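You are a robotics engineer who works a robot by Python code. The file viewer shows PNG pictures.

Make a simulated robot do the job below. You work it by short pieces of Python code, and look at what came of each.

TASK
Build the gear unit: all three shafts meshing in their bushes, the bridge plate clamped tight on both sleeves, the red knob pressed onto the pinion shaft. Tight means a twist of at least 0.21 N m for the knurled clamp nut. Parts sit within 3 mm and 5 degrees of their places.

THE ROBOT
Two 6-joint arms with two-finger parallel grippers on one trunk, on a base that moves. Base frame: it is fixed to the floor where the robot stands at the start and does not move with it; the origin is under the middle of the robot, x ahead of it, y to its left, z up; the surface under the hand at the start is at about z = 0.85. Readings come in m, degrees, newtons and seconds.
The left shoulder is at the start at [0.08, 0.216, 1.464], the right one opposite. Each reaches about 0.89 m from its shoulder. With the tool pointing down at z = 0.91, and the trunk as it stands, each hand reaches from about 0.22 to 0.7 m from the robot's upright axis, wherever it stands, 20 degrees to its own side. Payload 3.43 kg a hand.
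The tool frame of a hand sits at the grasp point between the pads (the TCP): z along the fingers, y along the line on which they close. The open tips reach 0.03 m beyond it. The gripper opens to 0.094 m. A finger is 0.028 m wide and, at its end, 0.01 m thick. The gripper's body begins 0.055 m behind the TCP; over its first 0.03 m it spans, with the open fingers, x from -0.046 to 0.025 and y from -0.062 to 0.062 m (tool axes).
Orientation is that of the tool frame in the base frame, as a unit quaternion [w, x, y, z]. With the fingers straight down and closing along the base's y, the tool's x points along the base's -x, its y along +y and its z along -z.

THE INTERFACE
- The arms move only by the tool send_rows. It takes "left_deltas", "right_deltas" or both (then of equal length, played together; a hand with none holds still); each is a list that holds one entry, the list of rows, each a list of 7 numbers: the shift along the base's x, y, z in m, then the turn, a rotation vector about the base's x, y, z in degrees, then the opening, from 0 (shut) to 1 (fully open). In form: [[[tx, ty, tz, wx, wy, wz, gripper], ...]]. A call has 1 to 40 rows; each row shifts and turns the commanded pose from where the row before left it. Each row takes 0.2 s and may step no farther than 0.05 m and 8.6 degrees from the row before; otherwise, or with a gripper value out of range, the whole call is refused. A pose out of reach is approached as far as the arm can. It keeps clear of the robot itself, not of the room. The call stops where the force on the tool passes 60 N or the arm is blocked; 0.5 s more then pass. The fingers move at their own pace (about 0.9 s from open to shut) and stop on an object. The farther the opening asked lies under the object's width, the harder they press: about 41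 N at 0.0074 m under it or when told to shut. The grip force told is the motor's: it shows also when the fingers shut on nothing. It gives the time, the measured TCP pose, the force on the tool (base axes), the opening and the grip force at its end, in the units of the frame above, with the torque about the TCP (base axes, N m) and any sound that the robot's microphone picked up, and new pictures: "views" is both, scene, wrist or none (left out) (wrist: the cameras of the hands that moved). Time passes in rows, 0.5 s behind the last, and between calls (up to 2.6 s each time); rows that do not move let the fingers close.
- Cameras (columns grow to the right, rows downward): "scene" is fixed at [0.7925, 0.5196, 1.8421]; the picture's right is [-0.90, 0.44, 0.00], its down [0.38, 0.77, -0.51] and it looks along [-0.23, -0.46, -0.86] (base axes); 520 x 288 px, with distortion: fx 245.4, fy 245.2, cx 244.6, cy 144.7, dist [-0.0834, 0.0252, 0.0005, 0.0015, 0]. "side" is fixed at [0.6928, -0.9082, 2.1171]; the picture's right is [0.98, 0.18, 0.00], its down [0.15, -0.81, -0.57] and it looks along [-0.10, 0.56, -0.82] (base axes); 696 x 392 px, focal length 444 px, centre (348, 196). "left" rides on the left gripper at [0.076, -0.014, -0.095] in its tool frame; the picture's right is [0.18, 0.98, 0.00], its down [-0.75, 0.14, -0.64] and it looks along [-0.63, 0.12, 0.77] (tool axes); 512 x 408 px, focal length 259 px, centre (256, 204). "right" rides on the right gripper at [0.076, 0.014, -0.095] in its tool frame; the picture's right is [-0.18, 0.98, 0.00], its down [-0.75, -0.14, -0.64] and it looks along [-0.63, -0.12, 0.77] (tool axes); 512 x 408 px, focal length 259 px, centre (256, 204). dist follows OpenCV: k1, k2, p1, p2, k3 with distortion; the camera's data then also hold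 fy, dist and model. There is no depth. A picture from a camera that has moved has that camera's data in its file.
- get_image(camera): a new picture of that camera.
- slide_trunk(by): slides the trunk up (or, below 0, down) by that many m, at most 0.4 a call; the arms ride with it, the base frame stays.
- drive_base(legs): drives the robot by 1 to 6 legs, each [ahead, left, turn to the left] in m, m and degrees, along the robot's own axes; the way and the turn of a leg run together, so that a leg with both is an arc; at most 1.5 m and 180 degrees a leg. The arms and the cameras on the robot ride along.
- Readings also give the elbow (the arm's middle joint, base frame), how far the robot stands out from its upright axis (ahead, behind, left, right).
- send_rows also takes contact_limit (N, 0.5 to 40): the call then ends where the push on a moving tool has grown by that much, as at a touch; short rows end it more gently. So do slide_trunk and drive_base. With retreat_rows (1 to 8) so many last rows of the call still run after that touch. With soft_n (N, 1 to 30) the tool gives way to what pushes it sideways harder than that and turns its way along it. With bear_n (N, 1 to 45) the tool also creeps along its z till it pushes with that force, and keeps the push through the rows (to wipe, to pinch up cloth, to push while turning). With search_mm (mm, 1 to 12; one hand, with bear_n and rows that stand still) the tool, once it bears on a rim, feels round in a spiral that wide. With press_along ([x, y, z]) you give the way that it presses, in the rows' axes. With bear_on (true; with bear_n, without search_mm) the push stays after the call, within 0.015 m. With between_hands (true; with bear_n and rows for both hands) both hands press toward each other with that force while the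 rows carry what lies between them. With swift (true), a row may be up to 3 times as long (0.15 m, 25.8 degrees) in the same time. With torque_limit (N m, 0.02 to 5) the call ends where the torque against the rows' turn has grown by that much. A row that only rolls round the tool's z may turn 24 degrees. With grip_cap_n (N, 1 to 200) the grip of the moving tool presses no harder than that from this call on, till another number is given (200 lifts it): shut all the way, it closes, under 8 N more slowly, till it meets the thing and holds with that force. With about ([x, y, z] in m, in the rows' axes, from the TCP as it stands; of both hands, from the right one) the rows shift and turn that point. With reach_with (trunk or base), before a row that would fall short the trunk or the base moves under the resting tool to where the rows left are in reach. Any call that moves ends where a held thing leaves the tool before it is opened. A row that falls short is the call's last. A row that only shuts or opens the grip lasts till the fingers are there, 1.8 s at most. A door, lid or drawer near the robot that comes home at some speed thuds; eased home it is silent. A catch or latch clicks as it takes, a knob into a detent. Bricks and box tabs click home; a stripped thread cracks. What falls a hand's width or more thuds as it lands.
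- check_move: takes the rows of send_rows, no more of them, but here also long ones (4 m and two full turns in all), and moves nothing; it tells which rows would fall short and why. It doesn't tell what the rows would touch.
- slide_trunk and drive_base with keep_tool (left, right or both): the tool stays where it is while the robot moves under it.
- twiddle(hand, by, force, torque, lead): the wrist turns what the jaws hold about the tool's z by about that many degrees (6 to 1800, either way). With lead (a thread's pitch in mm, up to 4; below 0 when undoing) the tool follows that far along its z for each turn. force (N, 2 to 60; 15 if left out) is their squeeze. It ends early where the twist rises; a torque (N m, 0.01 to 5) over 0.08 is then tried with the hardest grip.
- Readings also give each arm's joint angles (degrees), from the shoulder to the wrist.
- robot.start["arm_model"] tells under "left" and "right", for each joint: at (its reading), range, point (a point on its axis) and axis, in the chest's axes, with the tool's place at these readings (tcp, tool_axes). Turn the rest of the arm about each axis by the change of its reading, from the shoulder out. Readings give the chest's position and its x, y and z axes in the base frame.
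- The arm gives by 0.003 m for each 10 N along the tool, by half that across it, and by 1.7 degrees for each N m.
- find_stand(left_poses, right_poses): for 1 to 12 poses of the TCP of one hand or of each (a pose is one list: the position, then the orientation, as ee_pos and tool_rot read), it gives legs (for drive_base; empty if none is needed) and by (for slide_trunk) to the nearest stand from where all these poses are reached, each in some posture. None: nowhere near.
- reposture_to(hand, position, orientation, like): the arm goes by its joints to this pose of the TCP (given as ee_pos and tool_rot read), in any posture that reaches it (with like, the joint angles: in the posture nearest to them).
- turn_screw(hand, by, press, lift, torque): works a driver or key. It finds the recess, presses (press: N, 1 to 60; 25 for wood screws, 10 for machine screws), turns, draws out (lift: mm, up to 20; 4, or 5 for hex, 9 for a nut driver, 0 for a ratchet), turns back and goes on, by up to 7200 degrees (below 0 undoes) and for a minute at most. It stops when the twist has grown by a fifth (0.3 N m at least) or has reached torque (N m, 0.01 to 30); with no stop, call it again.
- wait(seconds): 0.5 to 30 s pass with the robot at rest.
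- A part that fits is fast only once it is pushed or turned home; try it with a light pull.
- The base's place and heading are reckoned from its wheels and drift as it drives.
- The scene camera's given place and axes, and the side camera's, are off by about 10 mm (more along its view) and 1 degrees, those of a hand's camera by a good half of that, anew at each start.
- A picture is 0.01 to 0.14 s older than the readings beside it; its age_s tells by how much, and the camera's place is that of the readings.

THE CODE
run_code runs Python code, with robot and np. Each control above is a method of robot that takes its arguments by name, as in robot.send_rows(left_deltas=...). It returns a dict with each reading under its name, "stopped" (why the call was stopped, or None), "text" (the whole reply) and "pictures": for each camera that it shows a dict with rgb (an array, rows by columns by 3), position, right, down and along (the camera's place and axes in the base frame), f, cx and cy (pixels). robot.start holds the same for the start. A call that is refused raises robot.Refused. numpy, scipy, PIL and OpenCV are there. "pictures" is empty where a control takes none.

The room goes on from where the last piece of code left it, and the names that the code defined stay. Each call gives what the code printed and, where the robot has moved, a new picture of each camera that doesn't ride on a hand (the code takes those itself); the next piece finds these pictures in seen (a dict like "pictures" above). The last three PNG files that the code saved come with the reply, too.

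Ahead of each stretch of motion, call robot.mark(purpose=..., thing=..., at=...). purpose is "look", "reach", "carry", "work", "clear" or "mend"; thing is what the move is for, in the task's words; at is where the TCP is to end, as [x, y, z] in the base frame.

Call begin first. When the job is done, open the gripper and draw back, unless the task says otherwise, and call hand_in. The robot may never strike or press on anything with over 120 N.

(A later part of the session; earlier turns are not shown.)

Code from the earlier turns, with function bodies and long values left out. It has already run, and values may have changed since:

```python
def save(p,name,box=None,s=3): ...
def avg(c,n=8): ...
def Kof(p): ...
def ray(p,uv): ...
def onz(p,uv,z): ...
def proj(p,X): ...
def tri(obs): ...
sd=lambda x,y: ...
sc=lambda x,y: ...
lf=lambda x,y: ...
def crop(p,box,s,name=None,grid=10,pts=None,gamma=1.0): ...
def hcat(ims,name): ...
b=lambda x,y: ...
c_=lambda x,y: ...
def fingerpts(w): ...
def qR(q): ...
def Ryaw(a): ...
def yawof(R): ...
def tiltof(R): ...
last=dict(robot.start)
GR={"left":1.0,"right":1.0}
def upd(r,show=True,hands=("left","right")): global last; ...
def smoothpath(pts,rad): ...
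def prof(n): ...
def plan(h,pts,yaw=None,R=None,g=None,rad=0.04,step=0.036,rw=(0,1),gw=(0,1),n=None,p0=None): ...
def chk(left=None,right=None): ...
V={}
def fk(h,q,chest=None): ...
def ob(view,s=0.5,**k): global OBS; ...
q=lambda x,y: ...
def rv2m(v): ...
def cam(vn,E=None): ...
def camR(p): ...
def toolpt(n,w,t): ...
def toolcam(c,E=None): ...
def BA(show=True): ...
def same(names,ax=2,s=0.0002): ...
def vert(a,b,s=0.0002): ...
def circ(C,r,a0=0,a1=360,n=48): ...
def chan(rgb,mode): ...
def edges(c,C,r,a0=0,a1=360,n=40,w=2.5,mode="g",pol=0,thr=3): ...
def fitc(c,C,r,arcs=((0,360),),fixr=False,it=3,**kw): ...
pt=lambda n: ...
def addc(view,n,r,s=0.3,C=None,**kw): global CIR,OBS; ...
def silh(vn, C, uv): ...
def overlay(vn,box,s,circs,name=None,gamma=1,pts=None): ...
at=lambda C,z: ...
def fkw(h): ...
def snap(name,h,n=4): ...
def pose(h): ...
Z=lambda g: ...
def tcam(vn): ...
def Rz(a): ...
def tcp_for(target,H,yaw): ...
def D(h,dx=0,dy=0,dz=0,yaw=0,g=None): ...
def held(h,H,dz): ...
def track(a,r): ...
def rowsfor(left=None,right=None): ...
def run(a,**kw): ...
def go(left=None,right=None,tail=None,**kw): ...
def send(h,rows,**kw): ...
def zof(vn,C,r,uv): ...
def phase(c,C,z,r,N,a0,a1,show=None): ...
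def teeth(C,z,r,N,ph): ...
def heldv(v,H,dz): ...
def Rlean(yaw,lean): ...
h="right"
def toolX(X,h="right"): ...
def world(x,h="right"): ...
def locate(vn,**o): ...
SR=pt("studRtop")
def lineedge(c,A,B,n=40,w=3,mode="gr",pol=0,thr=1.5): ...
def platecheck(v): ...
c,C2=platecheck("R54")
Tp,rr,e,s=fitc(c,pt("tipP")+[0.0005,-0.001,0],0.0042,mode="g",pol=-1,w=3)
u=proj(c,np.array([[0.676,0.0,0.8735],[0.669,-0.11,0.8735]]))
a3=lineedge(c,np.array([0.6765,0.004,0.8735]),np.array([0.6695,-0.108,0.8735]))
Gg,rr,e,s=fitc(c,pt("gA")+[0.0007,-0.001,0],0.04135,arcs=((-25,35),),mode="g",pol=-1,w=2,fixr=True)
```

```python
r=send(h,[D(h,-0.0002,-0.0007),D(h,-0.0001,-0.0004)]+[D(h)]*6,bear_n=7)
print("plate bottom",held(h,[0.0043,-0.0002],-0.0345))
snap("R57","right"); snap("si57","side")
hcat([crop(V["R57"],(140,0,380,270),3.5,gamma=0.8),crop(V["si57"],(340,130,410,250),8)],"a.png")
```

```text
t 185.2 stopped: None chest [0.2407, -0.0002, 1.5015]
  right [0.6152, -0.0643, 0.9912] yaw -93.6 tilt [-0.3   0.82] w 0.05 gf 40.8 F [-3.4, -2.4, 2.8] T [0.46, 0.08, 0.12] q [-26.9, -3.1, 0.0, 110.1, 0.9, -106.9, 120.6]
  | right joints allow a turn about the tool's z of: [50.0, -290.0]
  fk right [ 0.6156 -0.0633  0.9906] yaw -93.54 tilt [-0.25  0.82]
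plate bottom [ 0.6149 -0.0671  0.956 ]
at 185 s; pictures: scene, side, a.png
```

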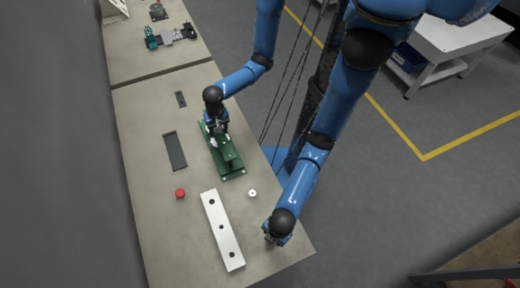

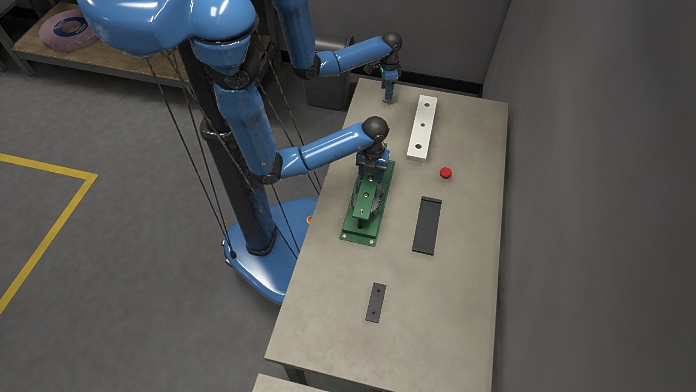

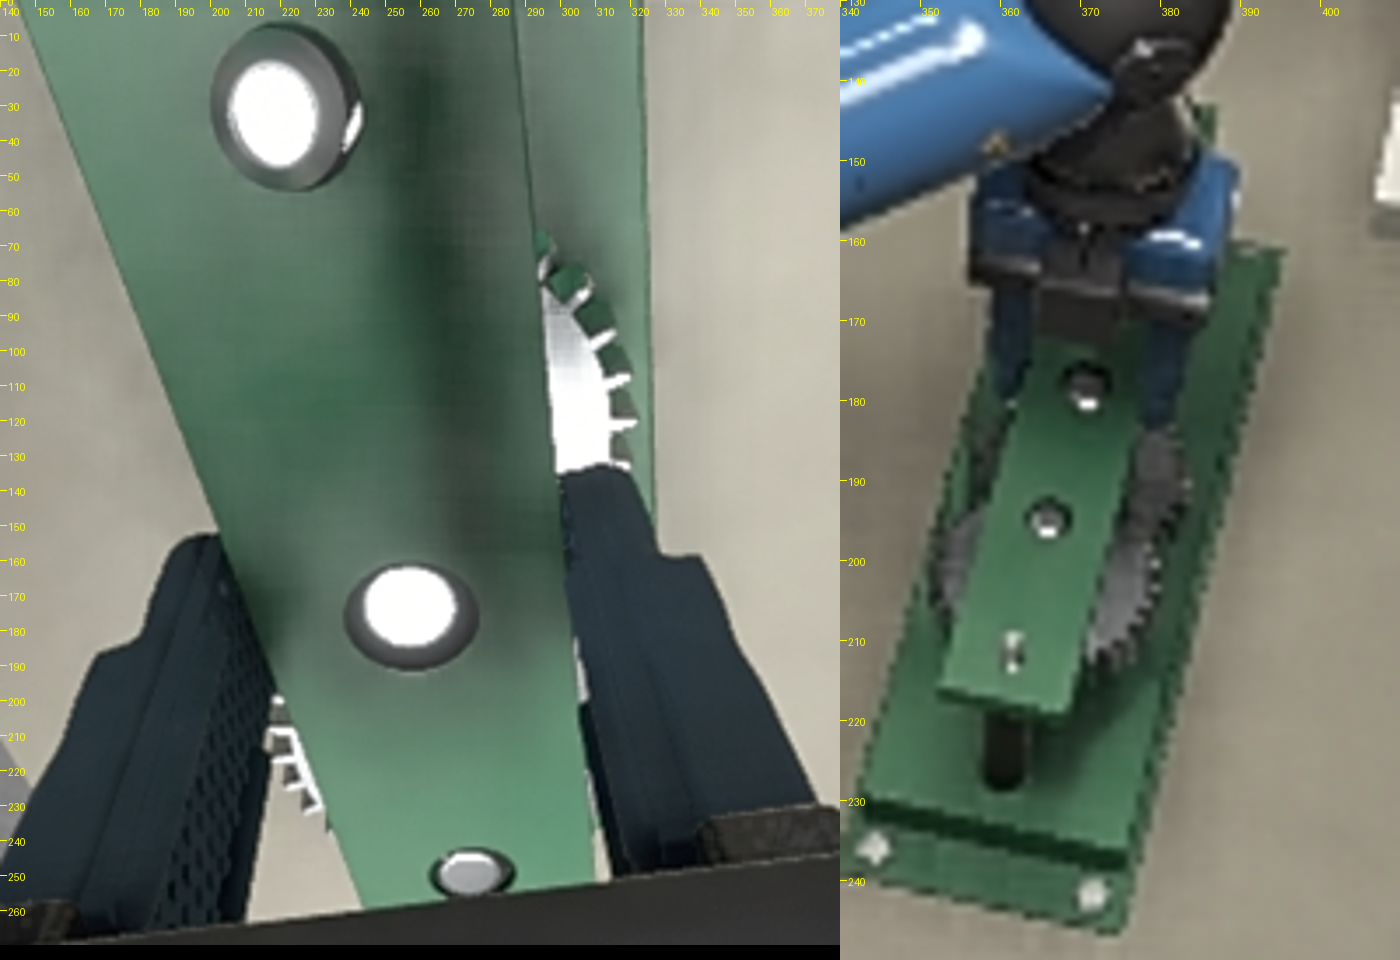

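```python
x=locate("R45",studLtop=(256.3,136.3),tipP=(158.2,151.8),boltLf=(293.5,95),topLf=(282.6,115.3),flLf=(304.5,104.3))
crop(V["R45"],(235,90,280,148),14,"a.png",gamma=0.7)
crop(V["R44"],(235,165,280,235),12,"b.png",gamma=0.6)
print("thread start",zof("R45",pt("studLtop"),0.004,(254.5,118)),"sleeve top",zof("R45",pt("studLtop"),0.0097,(253.5,100)))
for v in("R54","R55","R56","R57"):
    tc=tcam(v); out=[]
    for n,x_,r_,arc in(("ph3",0.0043,0.0106,((0,360),)),("ph4",0.07,0.0088,((100,260),))):
        C_,rr,e,s=fitc(tc,[x_,0,-0.0249],r_,mode="gr",pol=1,thr=1.0,w=4,arcs=arc); out.append((n,C_[:2],round(2*rr,4)))
    print(v,out)
```

```text
view shift [-0.0007 -0.0001  0.0011 -0.      0.0003  0.0002] res px [ 0.  -0.1 -0.2  1.3  0.2  0.2  0.3 -0.6 -0.1 -0.5]
thread start (np.float64(0.9602), np.float64(179.6)) sleeve top (np.float64(0.9485), np.float64(175.2))
R54 [('ph3', array([ 0.0045, -0.0002]), np.float64(0.0208)), ('ph4', array([ 0.0703, -0.0004]), np.float64(0.0168))]
R55 [('ph3', array([ 0.0042, -0.0002]), np.float64(0.0211)), ('ph4', array([ 0.0696, -0.0002]), np.float64(0.0165))]
R56 [('ph3', array([ 0.0044, -0.0003]), np.float64(0.021)), ('ph4', array([0.0674, 0.0001]), np.float64(0.0155))]
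R57 [('ph3', array([ 0.0045, -0.0002]), np.float64(0.0208)), ('ph4', array([0.0685, 0.0001]), np.float64(0.0172))]
at 185 s; pictures: a.png, b.png
```

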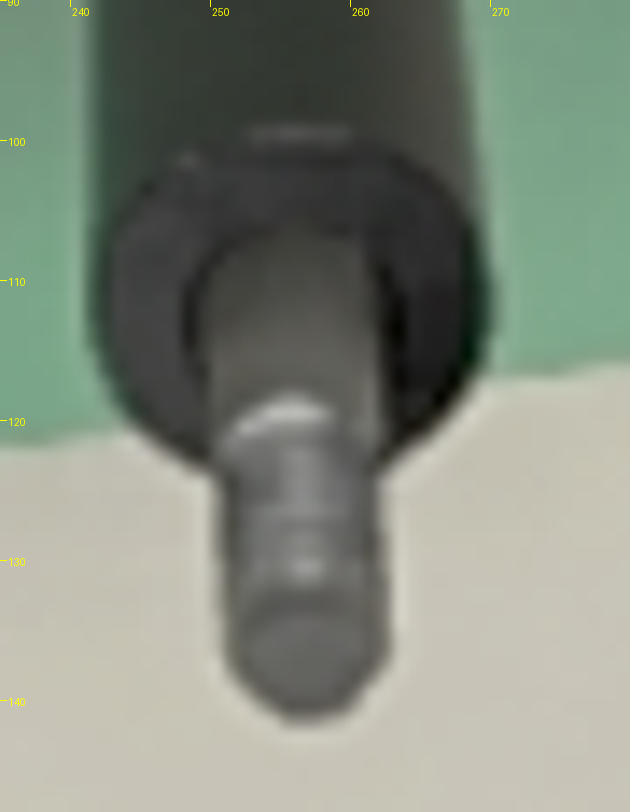

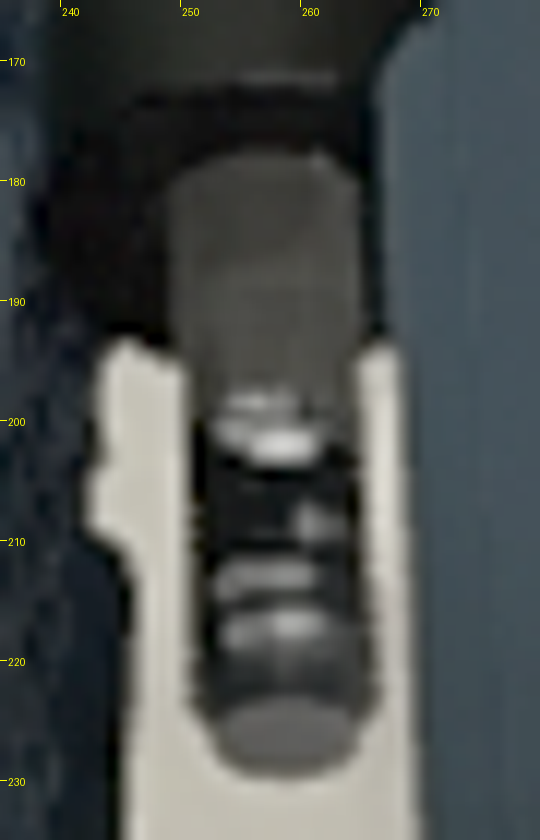

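```python
r=send(h,[D(h,-0.00015,-0.00025,0,0.17)]*4+[D(h)]*3)
print("plate bottom",held(h,[0.0043,-0.0002],-0.0345))
snap("R58","right")
hcat([crop(V["R57"],(140,0,380,270),3,gamma=0.8),crop(V["R58"],(140,0,380,270),3,gamma=0.8)],"a.png")
```

```text
t 186.7 stopped: None chest [0.2408, 0.0001, 1.5027]
  right [0.6149, -0.0644, 0.9912] yaw -93.5 tilt [0.02 0.81] w 0.05 gf 41.0 F [0.3, 1.7, 2.5] T [0.34, 0.01, -0.24] q [-27.0, -3.4, 0.0, 110.5, 0.7, -106.5, 120.6]
  | right joints allow a turn about the tool's z of: [50.0, -290.0]
  fk right [ 0.6153 -0.0634  0.9921] yaw -93.50 tilt [0.26 0.86]
plate bottom [ 0.615  -0.0671  0.9575]
at 187 s; pictures: scene, side, a.png
```

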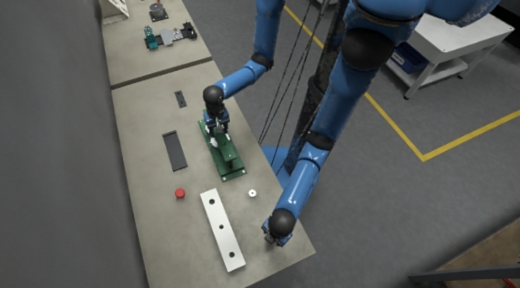

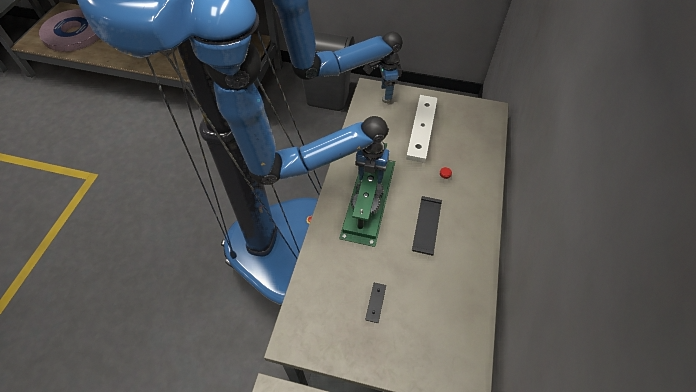

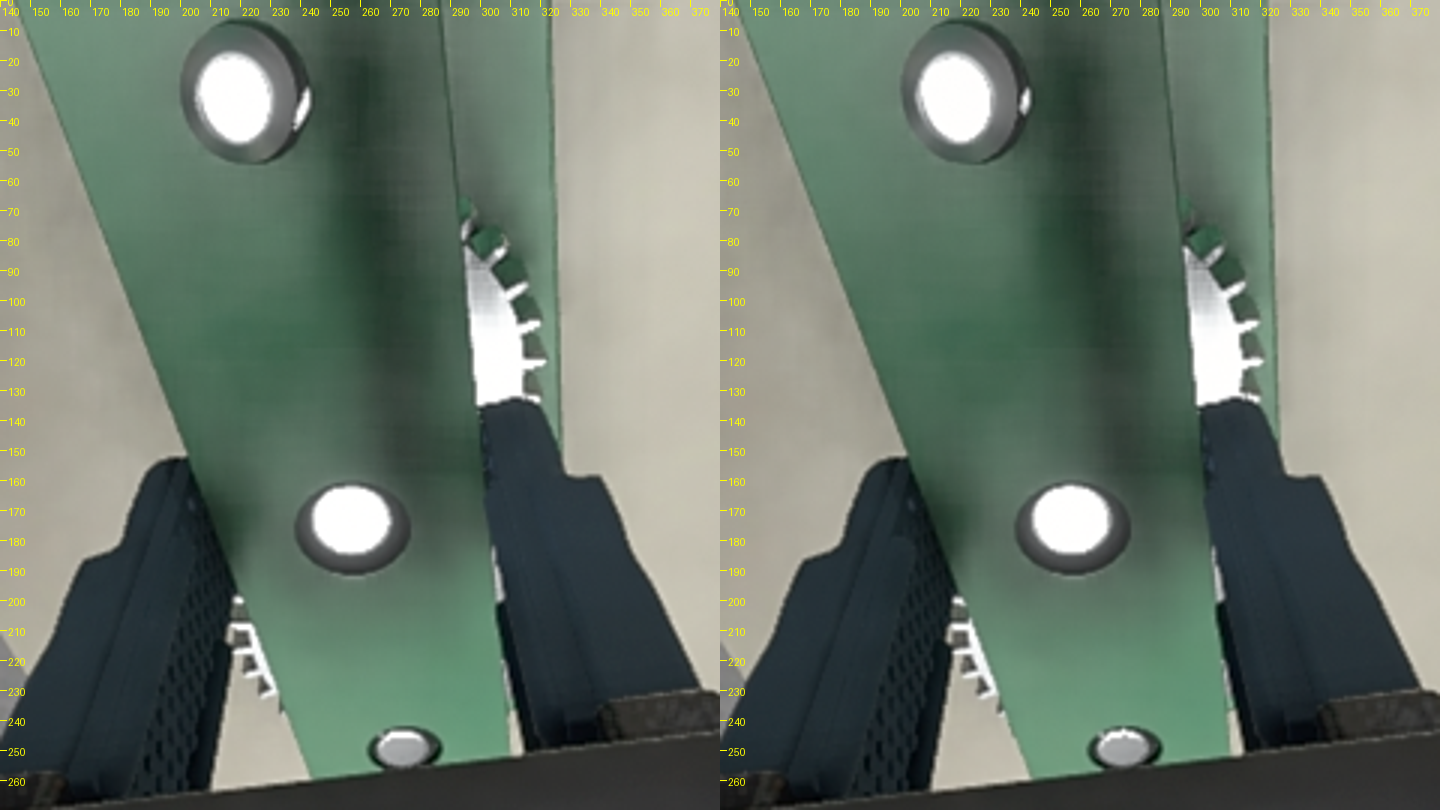

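```python
def Rx(h,dx=0,dy=0,dz=0,rx=0,yaw=0): return [dx,dy,dz,rx,0,yaw,GR[h]]
def loads():
    F=np.array(last["right_wrist_force"])-[0,-0.3,-4.3]; T=np.array(last["right_wrist_torque"])-[0.015,-0.02,0.01]
    M=T[0]-0.032*F[1]; FL=(M+0.135*F[2])/0.263; print("net F",F,"T",T,"left %.1f right %.1f"%(FL,F[2]-FL),"plate bottom",held("right",[0.0043,-0.0002],-0.0345))
r=send(h,[Rx(h,0,0.00007,0.0011,-0.22)]*3+[D(h)]*3); loads()
snap("R59","right")
hcat([crop(V["R58"],(140,0,380,270),3,gamma=0.8),crop(V["R59"],(140,0,380,270),3,gamma=0.8)],"a.png")
```

```text
t 188.0 stopped: None chest [0.2419, 0.001, 1.5018]
  right [0.6146, -0.0647, 0.9903] yaw -93.4 tilt [ 0.06 -0.57] w 0.05 gf 41.2 F [-0.8, 4.7, -4.3] T [0.21, 0.01, -0.09] q [-27.7, -3.2, 0.0, 110.1, -0.5, -106.9, 120.9]
  | right joints allow a turn about the tool's z of: [50.0, -290.0]
  fk right [ 0.6156 -0.0631  0.99  ] yaw -93.45 tilt [ 0.22 -0.46]
net F [-0.8  5.   0. ] T [ 0.195  0.03  -0.1  ] left 0.1 right -0.1 plate bottom [ 0.6152 -0.0676  0.9555]
at 188 s; pictures: scene, side, a.png
```

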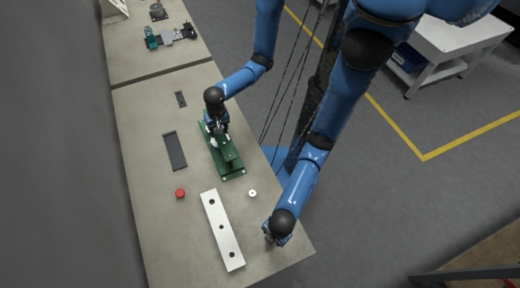

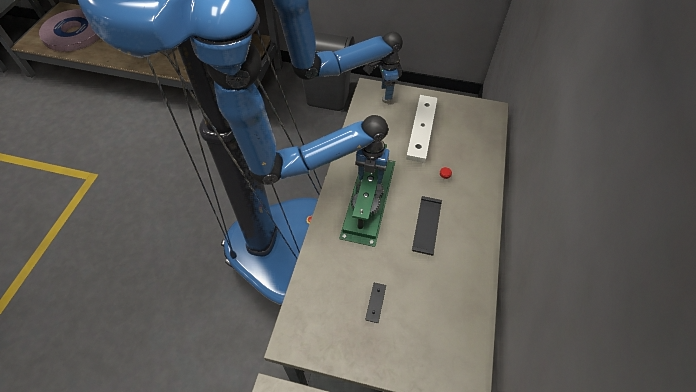

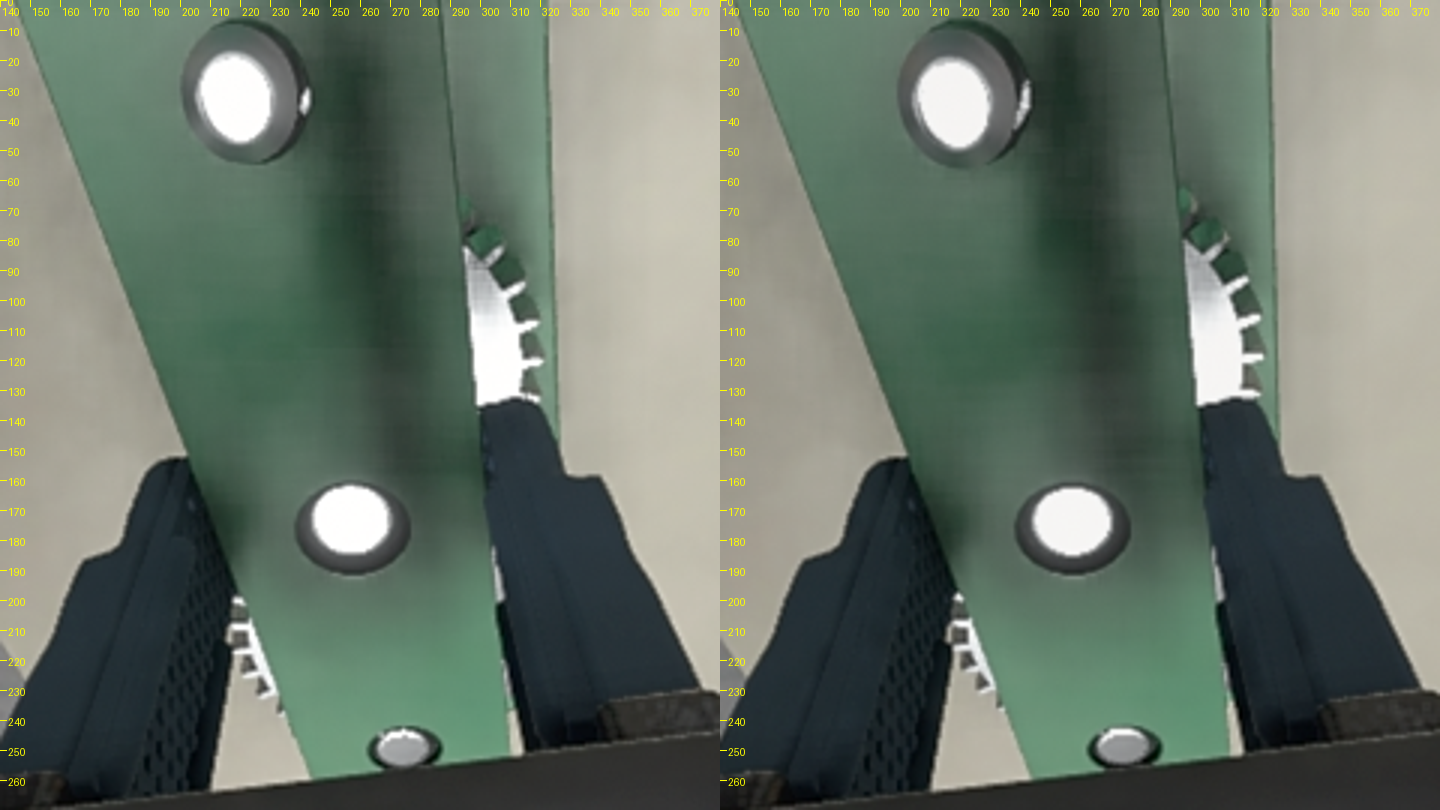

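```python
r=send(h,[Rx(h,0,0.0005,-0.0005,-0.25,-0.08)]*2+[D(h,dz=-0.002)]*3+[D(h,dz=-0.001)]+[D(h)]*3); loads()
snap("R60","right"); snap("si60","side")
hcat([crop(V["R60"],(140,0,380,270),3.5,gamma=0.8),crop(V["si60"],(340,130,410,250),8)],"a.png")
```

```text
t 189.9 stopped: None chest [0.2415, 0.0005, 1.5018]
  right [0.6146, -0.0633, 0.9846] yaw -93.4 tilt [ 0.27 -1.79] w 0.05 gf 40.6 F [-1.6, 0.9, -1.1] T [-0.28, 0.07, -0.02] q [-28.6, -2.9, 0.0, 108.8, -1.7, -106.6, 121.4]
  | right joints allow a turn about the tool's z of: [50.0, -290.0]
  fk right [ 0.6152 -0.0622  0.9847] yaw -93.38 tilt [ 0.17 -1.78]
net F [-1.6  1.2  3.2] T [-0.295  0.09  -0.03 ] left 0.4 right 2.8 plate bottom [ 0.6148 -0.0676  0.9504]
at 190 s; pictures: scene, side, a.png
```

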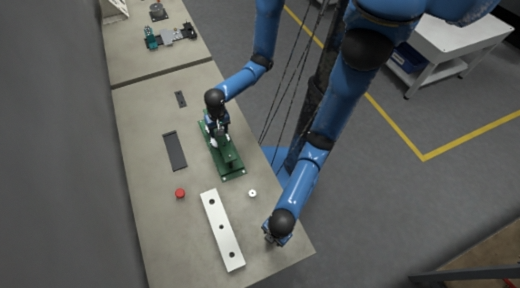

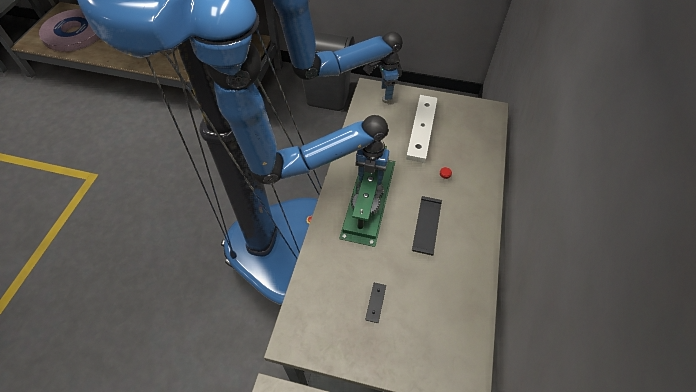

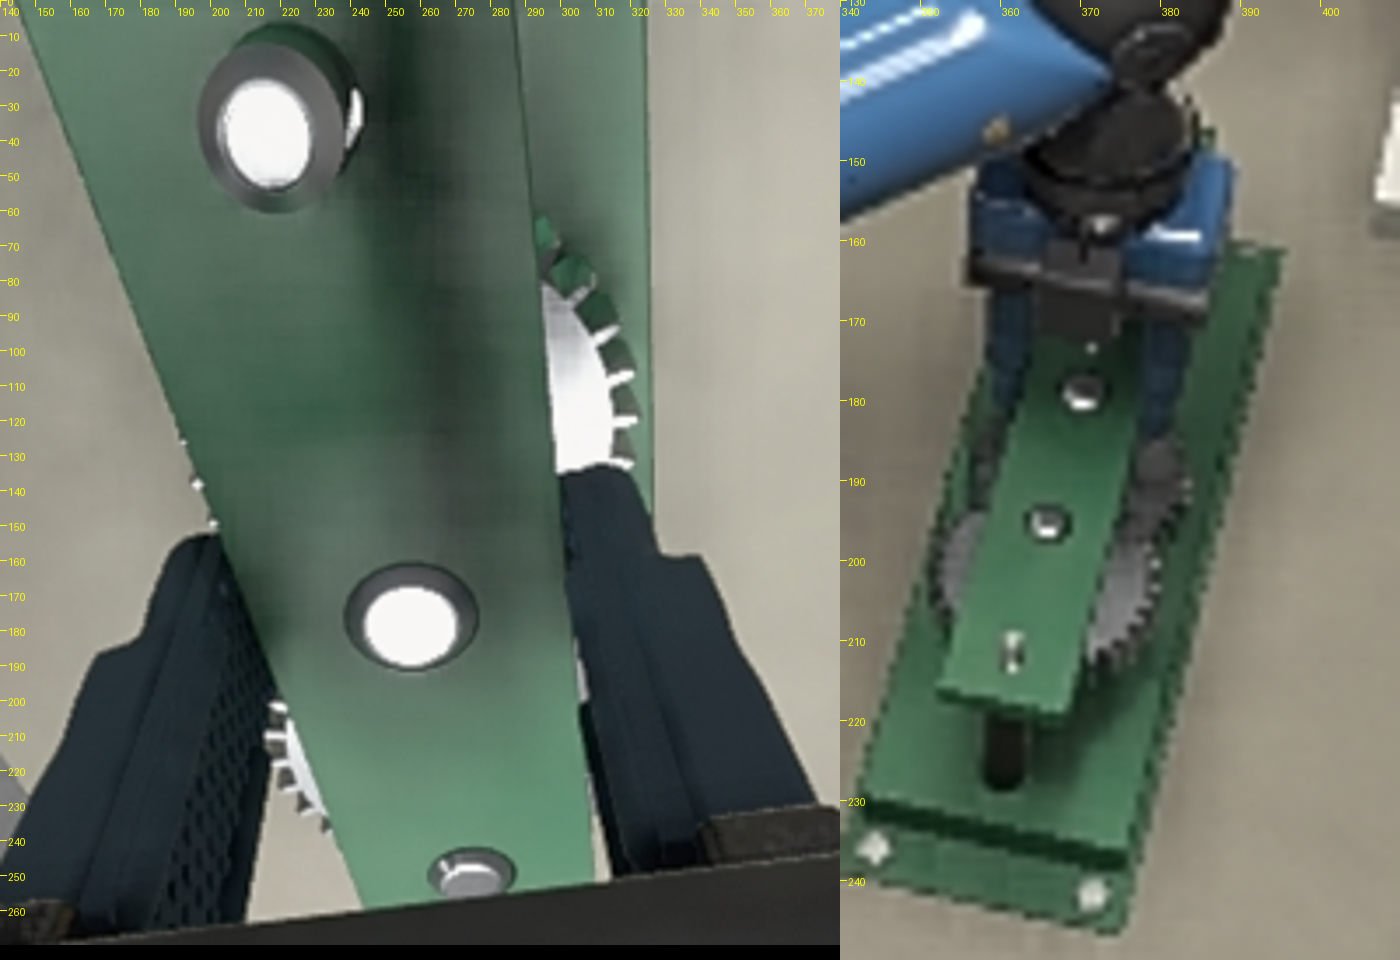

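```python
robot.mark(purpose="clear",thing="bridge plate",at=list(at(pt("boreL"),1.028)))
r=send(h,[D(h,g=0.7),[0,0,0.012,0.5,0,0,0.7],[0,0,0.02,0.5,0,0,0.7],[0,0,0.012,0.2,0,0,0.7],Z(0.7)])
snap("R61","right")
x=locate("R49",studRtop=(252.4,141),boltRf=(221.5,108),topRf=(235.5,124.3),flRf=(214.3,119.3))
print("right sleeve top",zof("R49",pt("studRtop"),0.0097,(251.6,103.6)),"bottom",zof("R49",pt("studRtop"),0.0097,(249.8,54.2)))
print("left sleeve top",zof("R45",pt("studLtop"),0.0097,(255.5,100.2)),"bottom",zof("R45",pt("studLtop"),0.0097,(253.3,50.8)))
crop(V["R61"],(140,0,380,270),4,"a.png",gamma=0.8); crop(V["R49"],(225,45,280,150),8,"b.png",gamma=0.7)
```

```text
t 191.5 stopped: None chest [0.2415, -0.0001, 1.5022]
  right [0.6142, -0.0624, 1.0273] yaw -92.9 tilt [-0.   -0.16] w 0.0659 gf 0.0 F [-0.2, 0.3, -0.1] T [-0.02, 0.06, 0.01] q [-27.8, -1.7, 0.0, 115.5, -0.1, -113.8, 120.6]
  | right joints allow a turn about the tool's z of: [50.0, -290.0]
  fk right [ 0.6147 -0.062   1.0284] yaw -92.94 tilt [ 0.05 -0.09]
view shift [-0.0015 -0.     -0.0003  0.0001  0.0004 -0.0001] res px [ 0.   0.3 -0.1 -0.2  0.2 -0.1 -0.1 -0.4]
right sleeve top (np.float64(0.9483), np.float64(167.9)) bottom (np.float64(0.8744), np.float64(166.8))
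left sleeve top (np.float64(0.9489), np.float64(167.5)) bottom (np.float64(0.8726), np.float64(164.8))
at 192 s; pictures: scene, side, a.png, b.png
```

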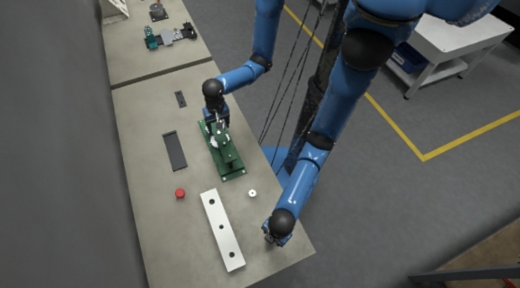

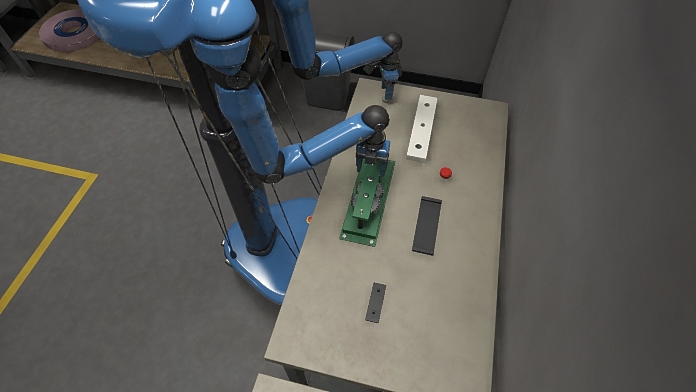

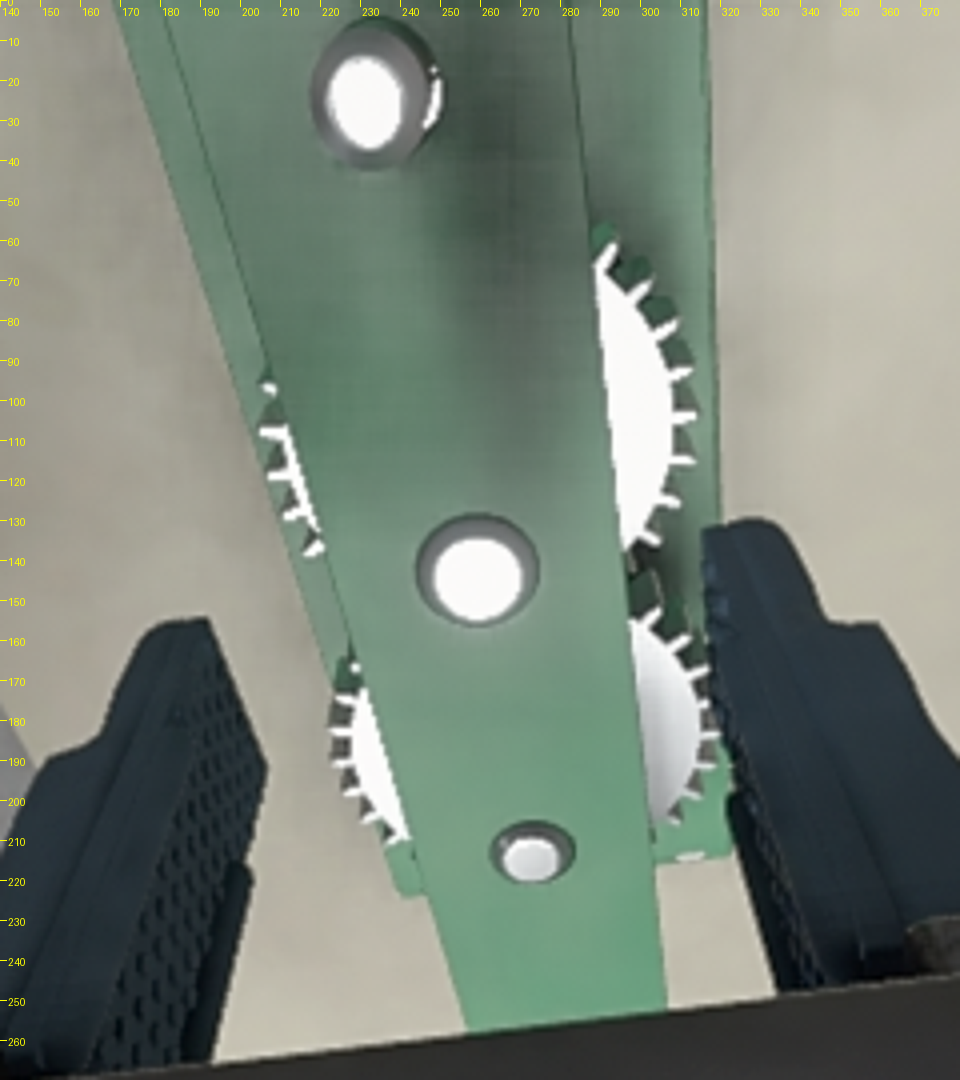

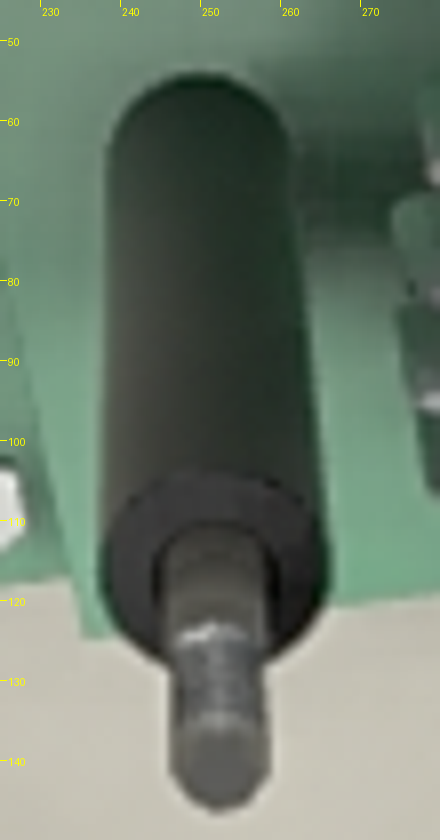

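```python
def platez(v,uvL,uvR):
    c=cam(v); z=0.959
    a=lineedge(c,onz(c,uvL[0],z),onz(c,uvL[1],z),mode="g",w=2,thr=0.8,n=70); b_=lineedge(c,onz(c,uvR[0],z),onz(c,uvR[1],z),mode="g",w=2,thr=0.8,n=70)
    print(a[:3],b_[:3])
    for y in(0.0,-0.067,-0.133):
        xa=a[0][0]+(y-a[0][1])/np.tan(np.radians(a[1])); xb=b_[0][0]+(y-b_[0][1])/np.tan(np.radians(b_[1])); w=abs(xb-xa)*np.sin(np.radians(86.5))
        print(y,"width",round(w,5),"-> top z",round(c["position"][2]-(c["position"][2]-z)*0.05/w,4))
    return np.vstack([a[3],b_[3]])
e=platez("R61",((181,3),(256.5,255)),((282,3),(306.3,250)))
crop(V["R61"],(140,0,380,270),4,"a.png",gamma=0.8,pts=e)
```

```text
(array([ 0.5887, -0.0853]), np.float64(-93.24464757538726), np.float64(0.0002161714858115522)) (array([ 0.6387, -0.0936]), np.float64(-93.18812477806708), np.float64(0.00016837125231257535))
0.0 width 0.05021 -> top z 0.9597
-0.067 width 0.05028 -> top z 0.9599
-0.133 width 0.05034 -> top z 0.9601
at 192 s; pictures: a.png
```

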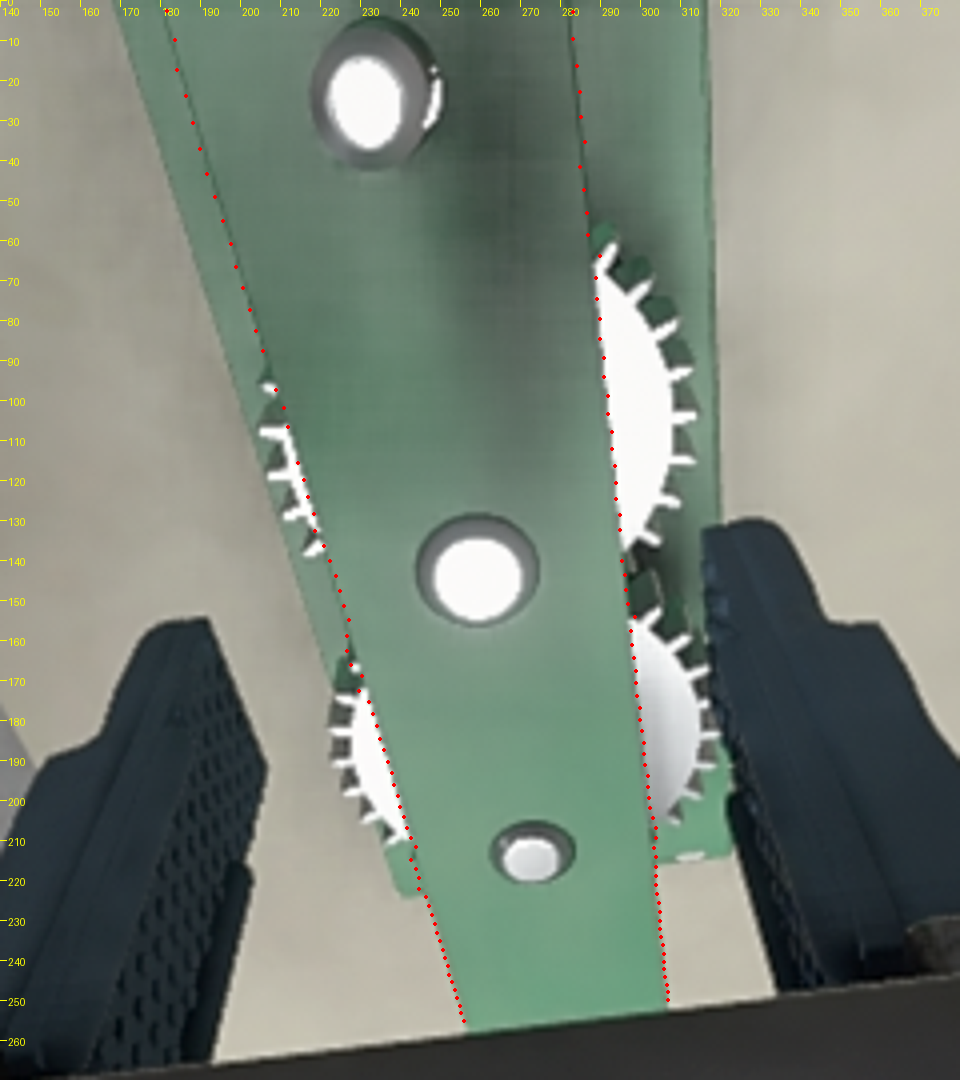

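```python
snap("L62","left"); c=cam("L62")
N_,rn,e,s=fitc(c,pt("nut2")+[0.0008,0,0],0.014,arcs=((-80,120),),mode="g",pol=0,w=2.5); print(N_,2*rn,s,len(e))
Nh=onz(c,(255.5,152),0.8672); print(Nh)
crop(V["L62"],(210,105,300,190),8,"a.png",pts=e)
assert np.linalg.norm(N_[:2]-pt("nut2")[:2])<0.003
robot.mark(purpose="reach",thing="knurled clamp nut",at=list(at(N_,0.8865)))
NG=at((N_+Nh)/2,0.8865)
r=go(left=dict(pts=[at(NG,0.91),NG],yaw=20,g=0.48),right=dict(pts=[[0.60,-0.25,1.028],[0.56,-0.50,1.025]],yaw=-50,g=0.7,rad=0.05),tail=dict(left=[Z(0.48),Z(0)],right=[Z(0.7)]*2))
h="left"; zN=pose(h)[0][2]; snap("L63","left"); crop(V["L63"],(200,115,310,215),7,"b.png")
```

```text
[0.6098 0.412  0.8672] 0.028196868665033948 0.0001775143047419282 19
[0.6093 0.4114 0.8672]
t 195.8 stopped: None chest [0.2414, -0.0004, 1.5022]
  left [0.6101, 0.4109, 0.8869] yaw 19.7 tilt [-0.07 -0.25] w 0.0288 gf 41.0 F [0.4, 0.4, 1.2] T [0.02, -0.03, 0.03] q [34.4, -0.6, 0.0, 88.6, 0.2, -88.2, -14.5]
  right [0.5612, -0.5031, 1.0241] yaw -49.7 tilt [-0.06  0.15] w 0.0659 gf 0.0 F [-0.4, -0.1, -0.6] T [0.0, -0.03, 0.0] q [50.0, 4.5, 0.0, 107.6, 0.0, -112.3, -0.4]
  | left joints allow a turn about the tool's z of: [150.0, -180.0]
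  | right joints allow a turn about the tool's z of: [170.0, -170.0]
  fk left [0.61   0.4109 0.8865] yaw 19.80 tilt [-0.05 -0.28]
  fk right [ 0.5598 -0.5021  1.0242] yaw -49.70 tilt [-0.13  0.15]
at 196 s; pictures: scene, side, a.png, b.png
```

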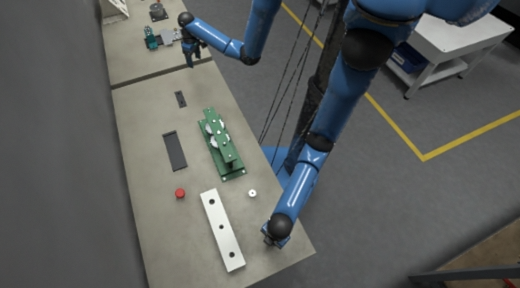

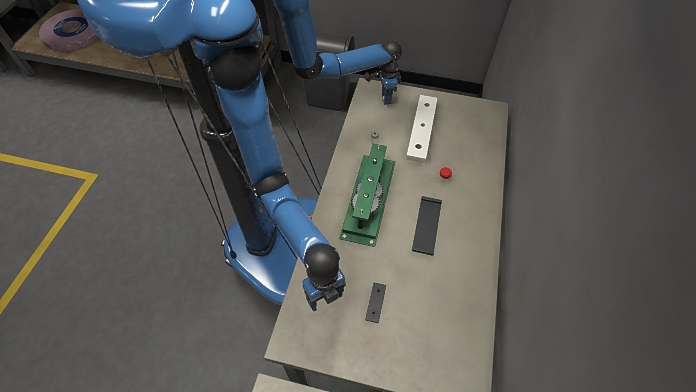

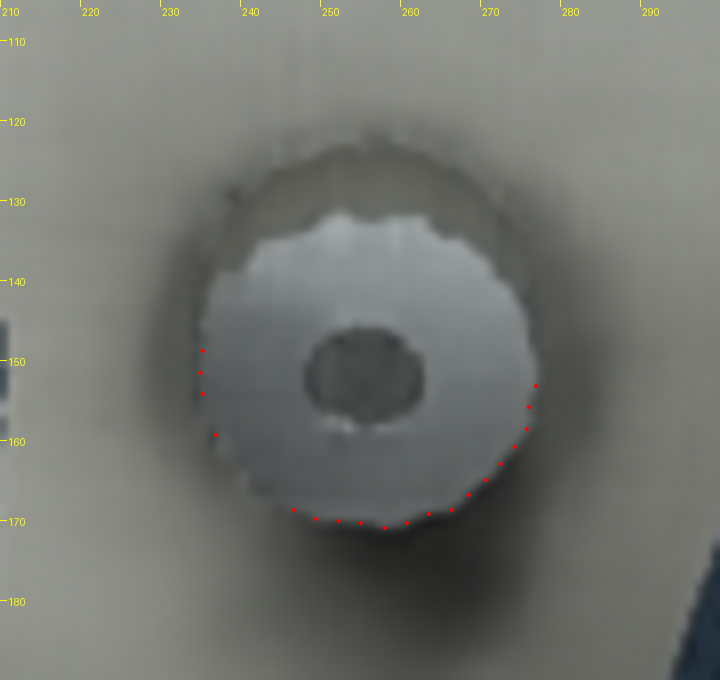

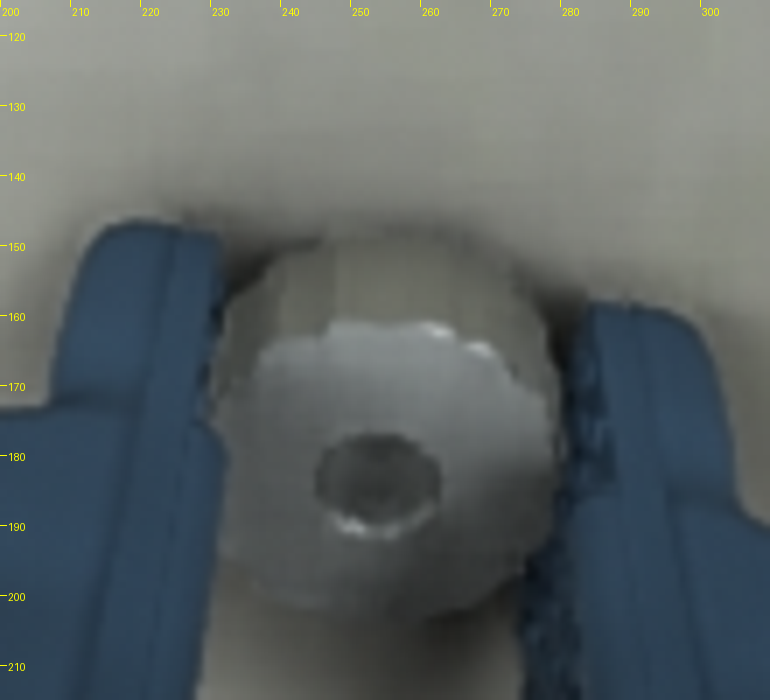

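```python
tc=tcam("L63"); zt=0.8672-zN
Hn,rr,e,s=fitc(tc,onz(tc,(254,184.3),zt),0.005,mode="g",pol=1,w=2); print("held nut",Hn,2*rr,s)
robot.mark(purpose="carry",thing="knurled clamp nut",at=list(at(SR,1.008)))
r=go(left=dict(pts=[at(NG,0.95),[0.67,0.17,1.03],[0.66,-0.13,1.05],at(SR,1.05)],yaw=-40,rad=0.06),tail=dict(left=[Z(0)]*2))
snap("L64","left")
overlay("L64",(150,0,512,220),3.5,[(SR,0.003),(pt("tipC"),0.007)],"a.png",gamma=0.8)
```

```text
held nut [-0.0006 -0.0001 -0.0193] 0.009070934570687573 0.0002180577293014542
t 201.7 stopped: None chest [0.2413, -0.0005, 1.5022]
  left [0.6074, -0.1987, 1.0481] yaw -40.1 tilt [-0.36  0.01] w 0.0288 gf 41.7 F [0.6, 0.1, -0.8] T [0.0, -0.01, 0.01] q [-55.1, 25.4, 0.0, 82.7, 0.3, -108.4, 15.3]
  | left joints allow a turn about the tool's z of: [180.0, -150.0]
  fk left [ 0.6065 -0.1971  1.0494] yaw -40.00 tilt [-0.4   0.09]
at 202 s; pictures: scene, side, a.png
```

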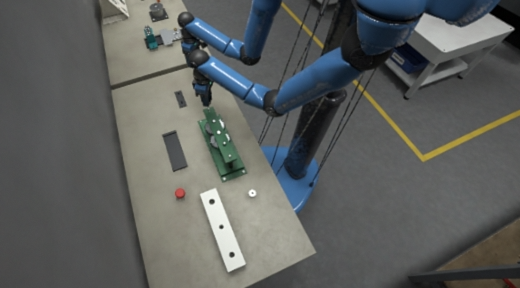

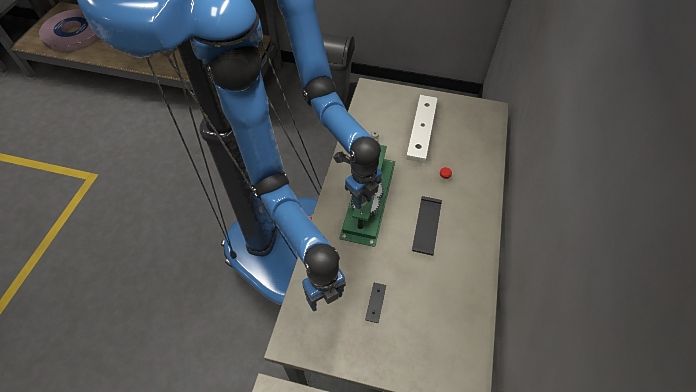

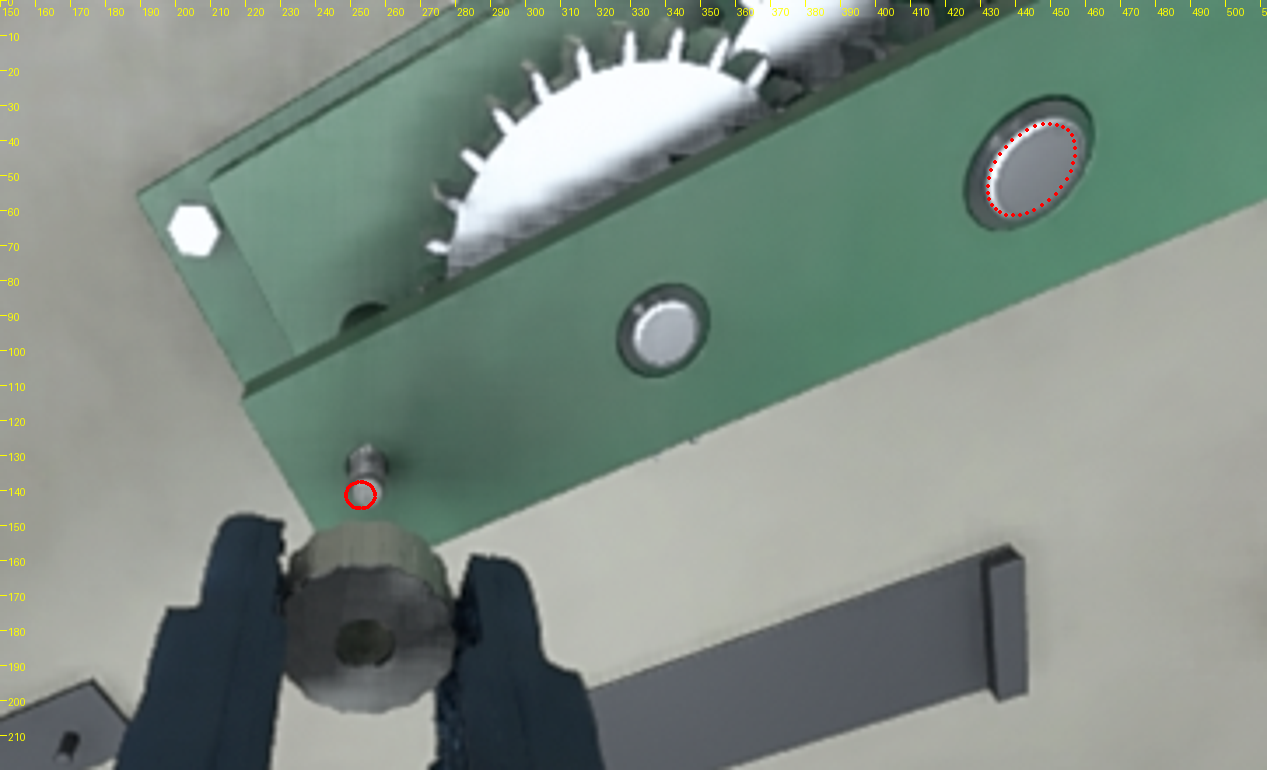

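```python
c=cam("L64"); im1=crop(V["L64"],(238,118,272,152),16,gamma=0.8)
Sx=onz(c,(254.3,140.7),0.9738); print("stud",Sx)
TO,rr,e,s=fitc(c,onz(c,(340.3,95),0.9639),0.0058,mode="g",pol=-1,w=2); print("output tip",TO,2*rr,"stud from it",TO[:2]+0.066*np.array([np.cos(np.radians(266.5)),np.sin(np.radians(266.5))]))
tc=tcam("L64"); Ho,rr,e2,s=fitc(tc,Hn,0.0143,arcs=((-60,60),(140,220)),mode="g",pol=0,w=2); print("nut outline",Ho,2*rr)
HN=np.array([-0.0005,0.0])
d=at(Sx,0.9738+0.002)-held(h,HN,-0.0368); print(d)
r=send(h,[D(h,d[0]*0.5,d[1]*0.5,d[2]*0.2,0),D(h,d[0]*0.5,d[1]*0.5,d[2]*0.3),D(h,0,0,d[2]*0.3),D(h,0,0,d[2]*0.2),D(h)])
snap("L65","left"); c=cam("L65")
TO2,rr,e,s=fitc(c,TO,0.0058,mode="g",pol=-1,w=3); print("output tip",TO2,2*rr,"stud",Sx+TO2-TO,"nut",held(h,HN,-0.0368))
hcat([im1,crop(V["L65"],(200,100,310,215),6,gamma=0.8)],"a.png")
```

```text
stud [ 0.607  -0.1977  0.9738]
output tip [ 0.6106 -0.1321  0.9639] 0.012050893558829831 stud from it [ 0.6066 -0.198 ]
nut outline [-0.0001  0.0005 -0.0193] 0.028864969500957034
[ 0.0012 -0.001  -0.0368]
t 202.9 stopped: None chest [0.2422, -0.0015, 1.5026]
  left [0.6073, -0.2011, 1.0126] yaw -40.1 tilt [-0.36  0.01] w 0.0288 gf 41.5 F [-1.2, 0.7, 0.1] T [0.0, 0.03, -0.01] q [-55.2, 24.8, 0.0, 77.1, 0.3, -102.1, 15.4]
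  | left joints allow a turn about the tool's z of: [180.0, -150.0]
  fk left [ 0.6078 -0.2002  1.0136] yaw -39.97 tilt [-0.36  0.01]
output tip [ 0.6116 -0.1336  0.9639] 0.012232837745675065 stud [ 0.6081 -0.1991  0.9738] nut [ 0.6072 -0.1999  0.9768]
at 203 s; pictures: scene, side, a.png
```

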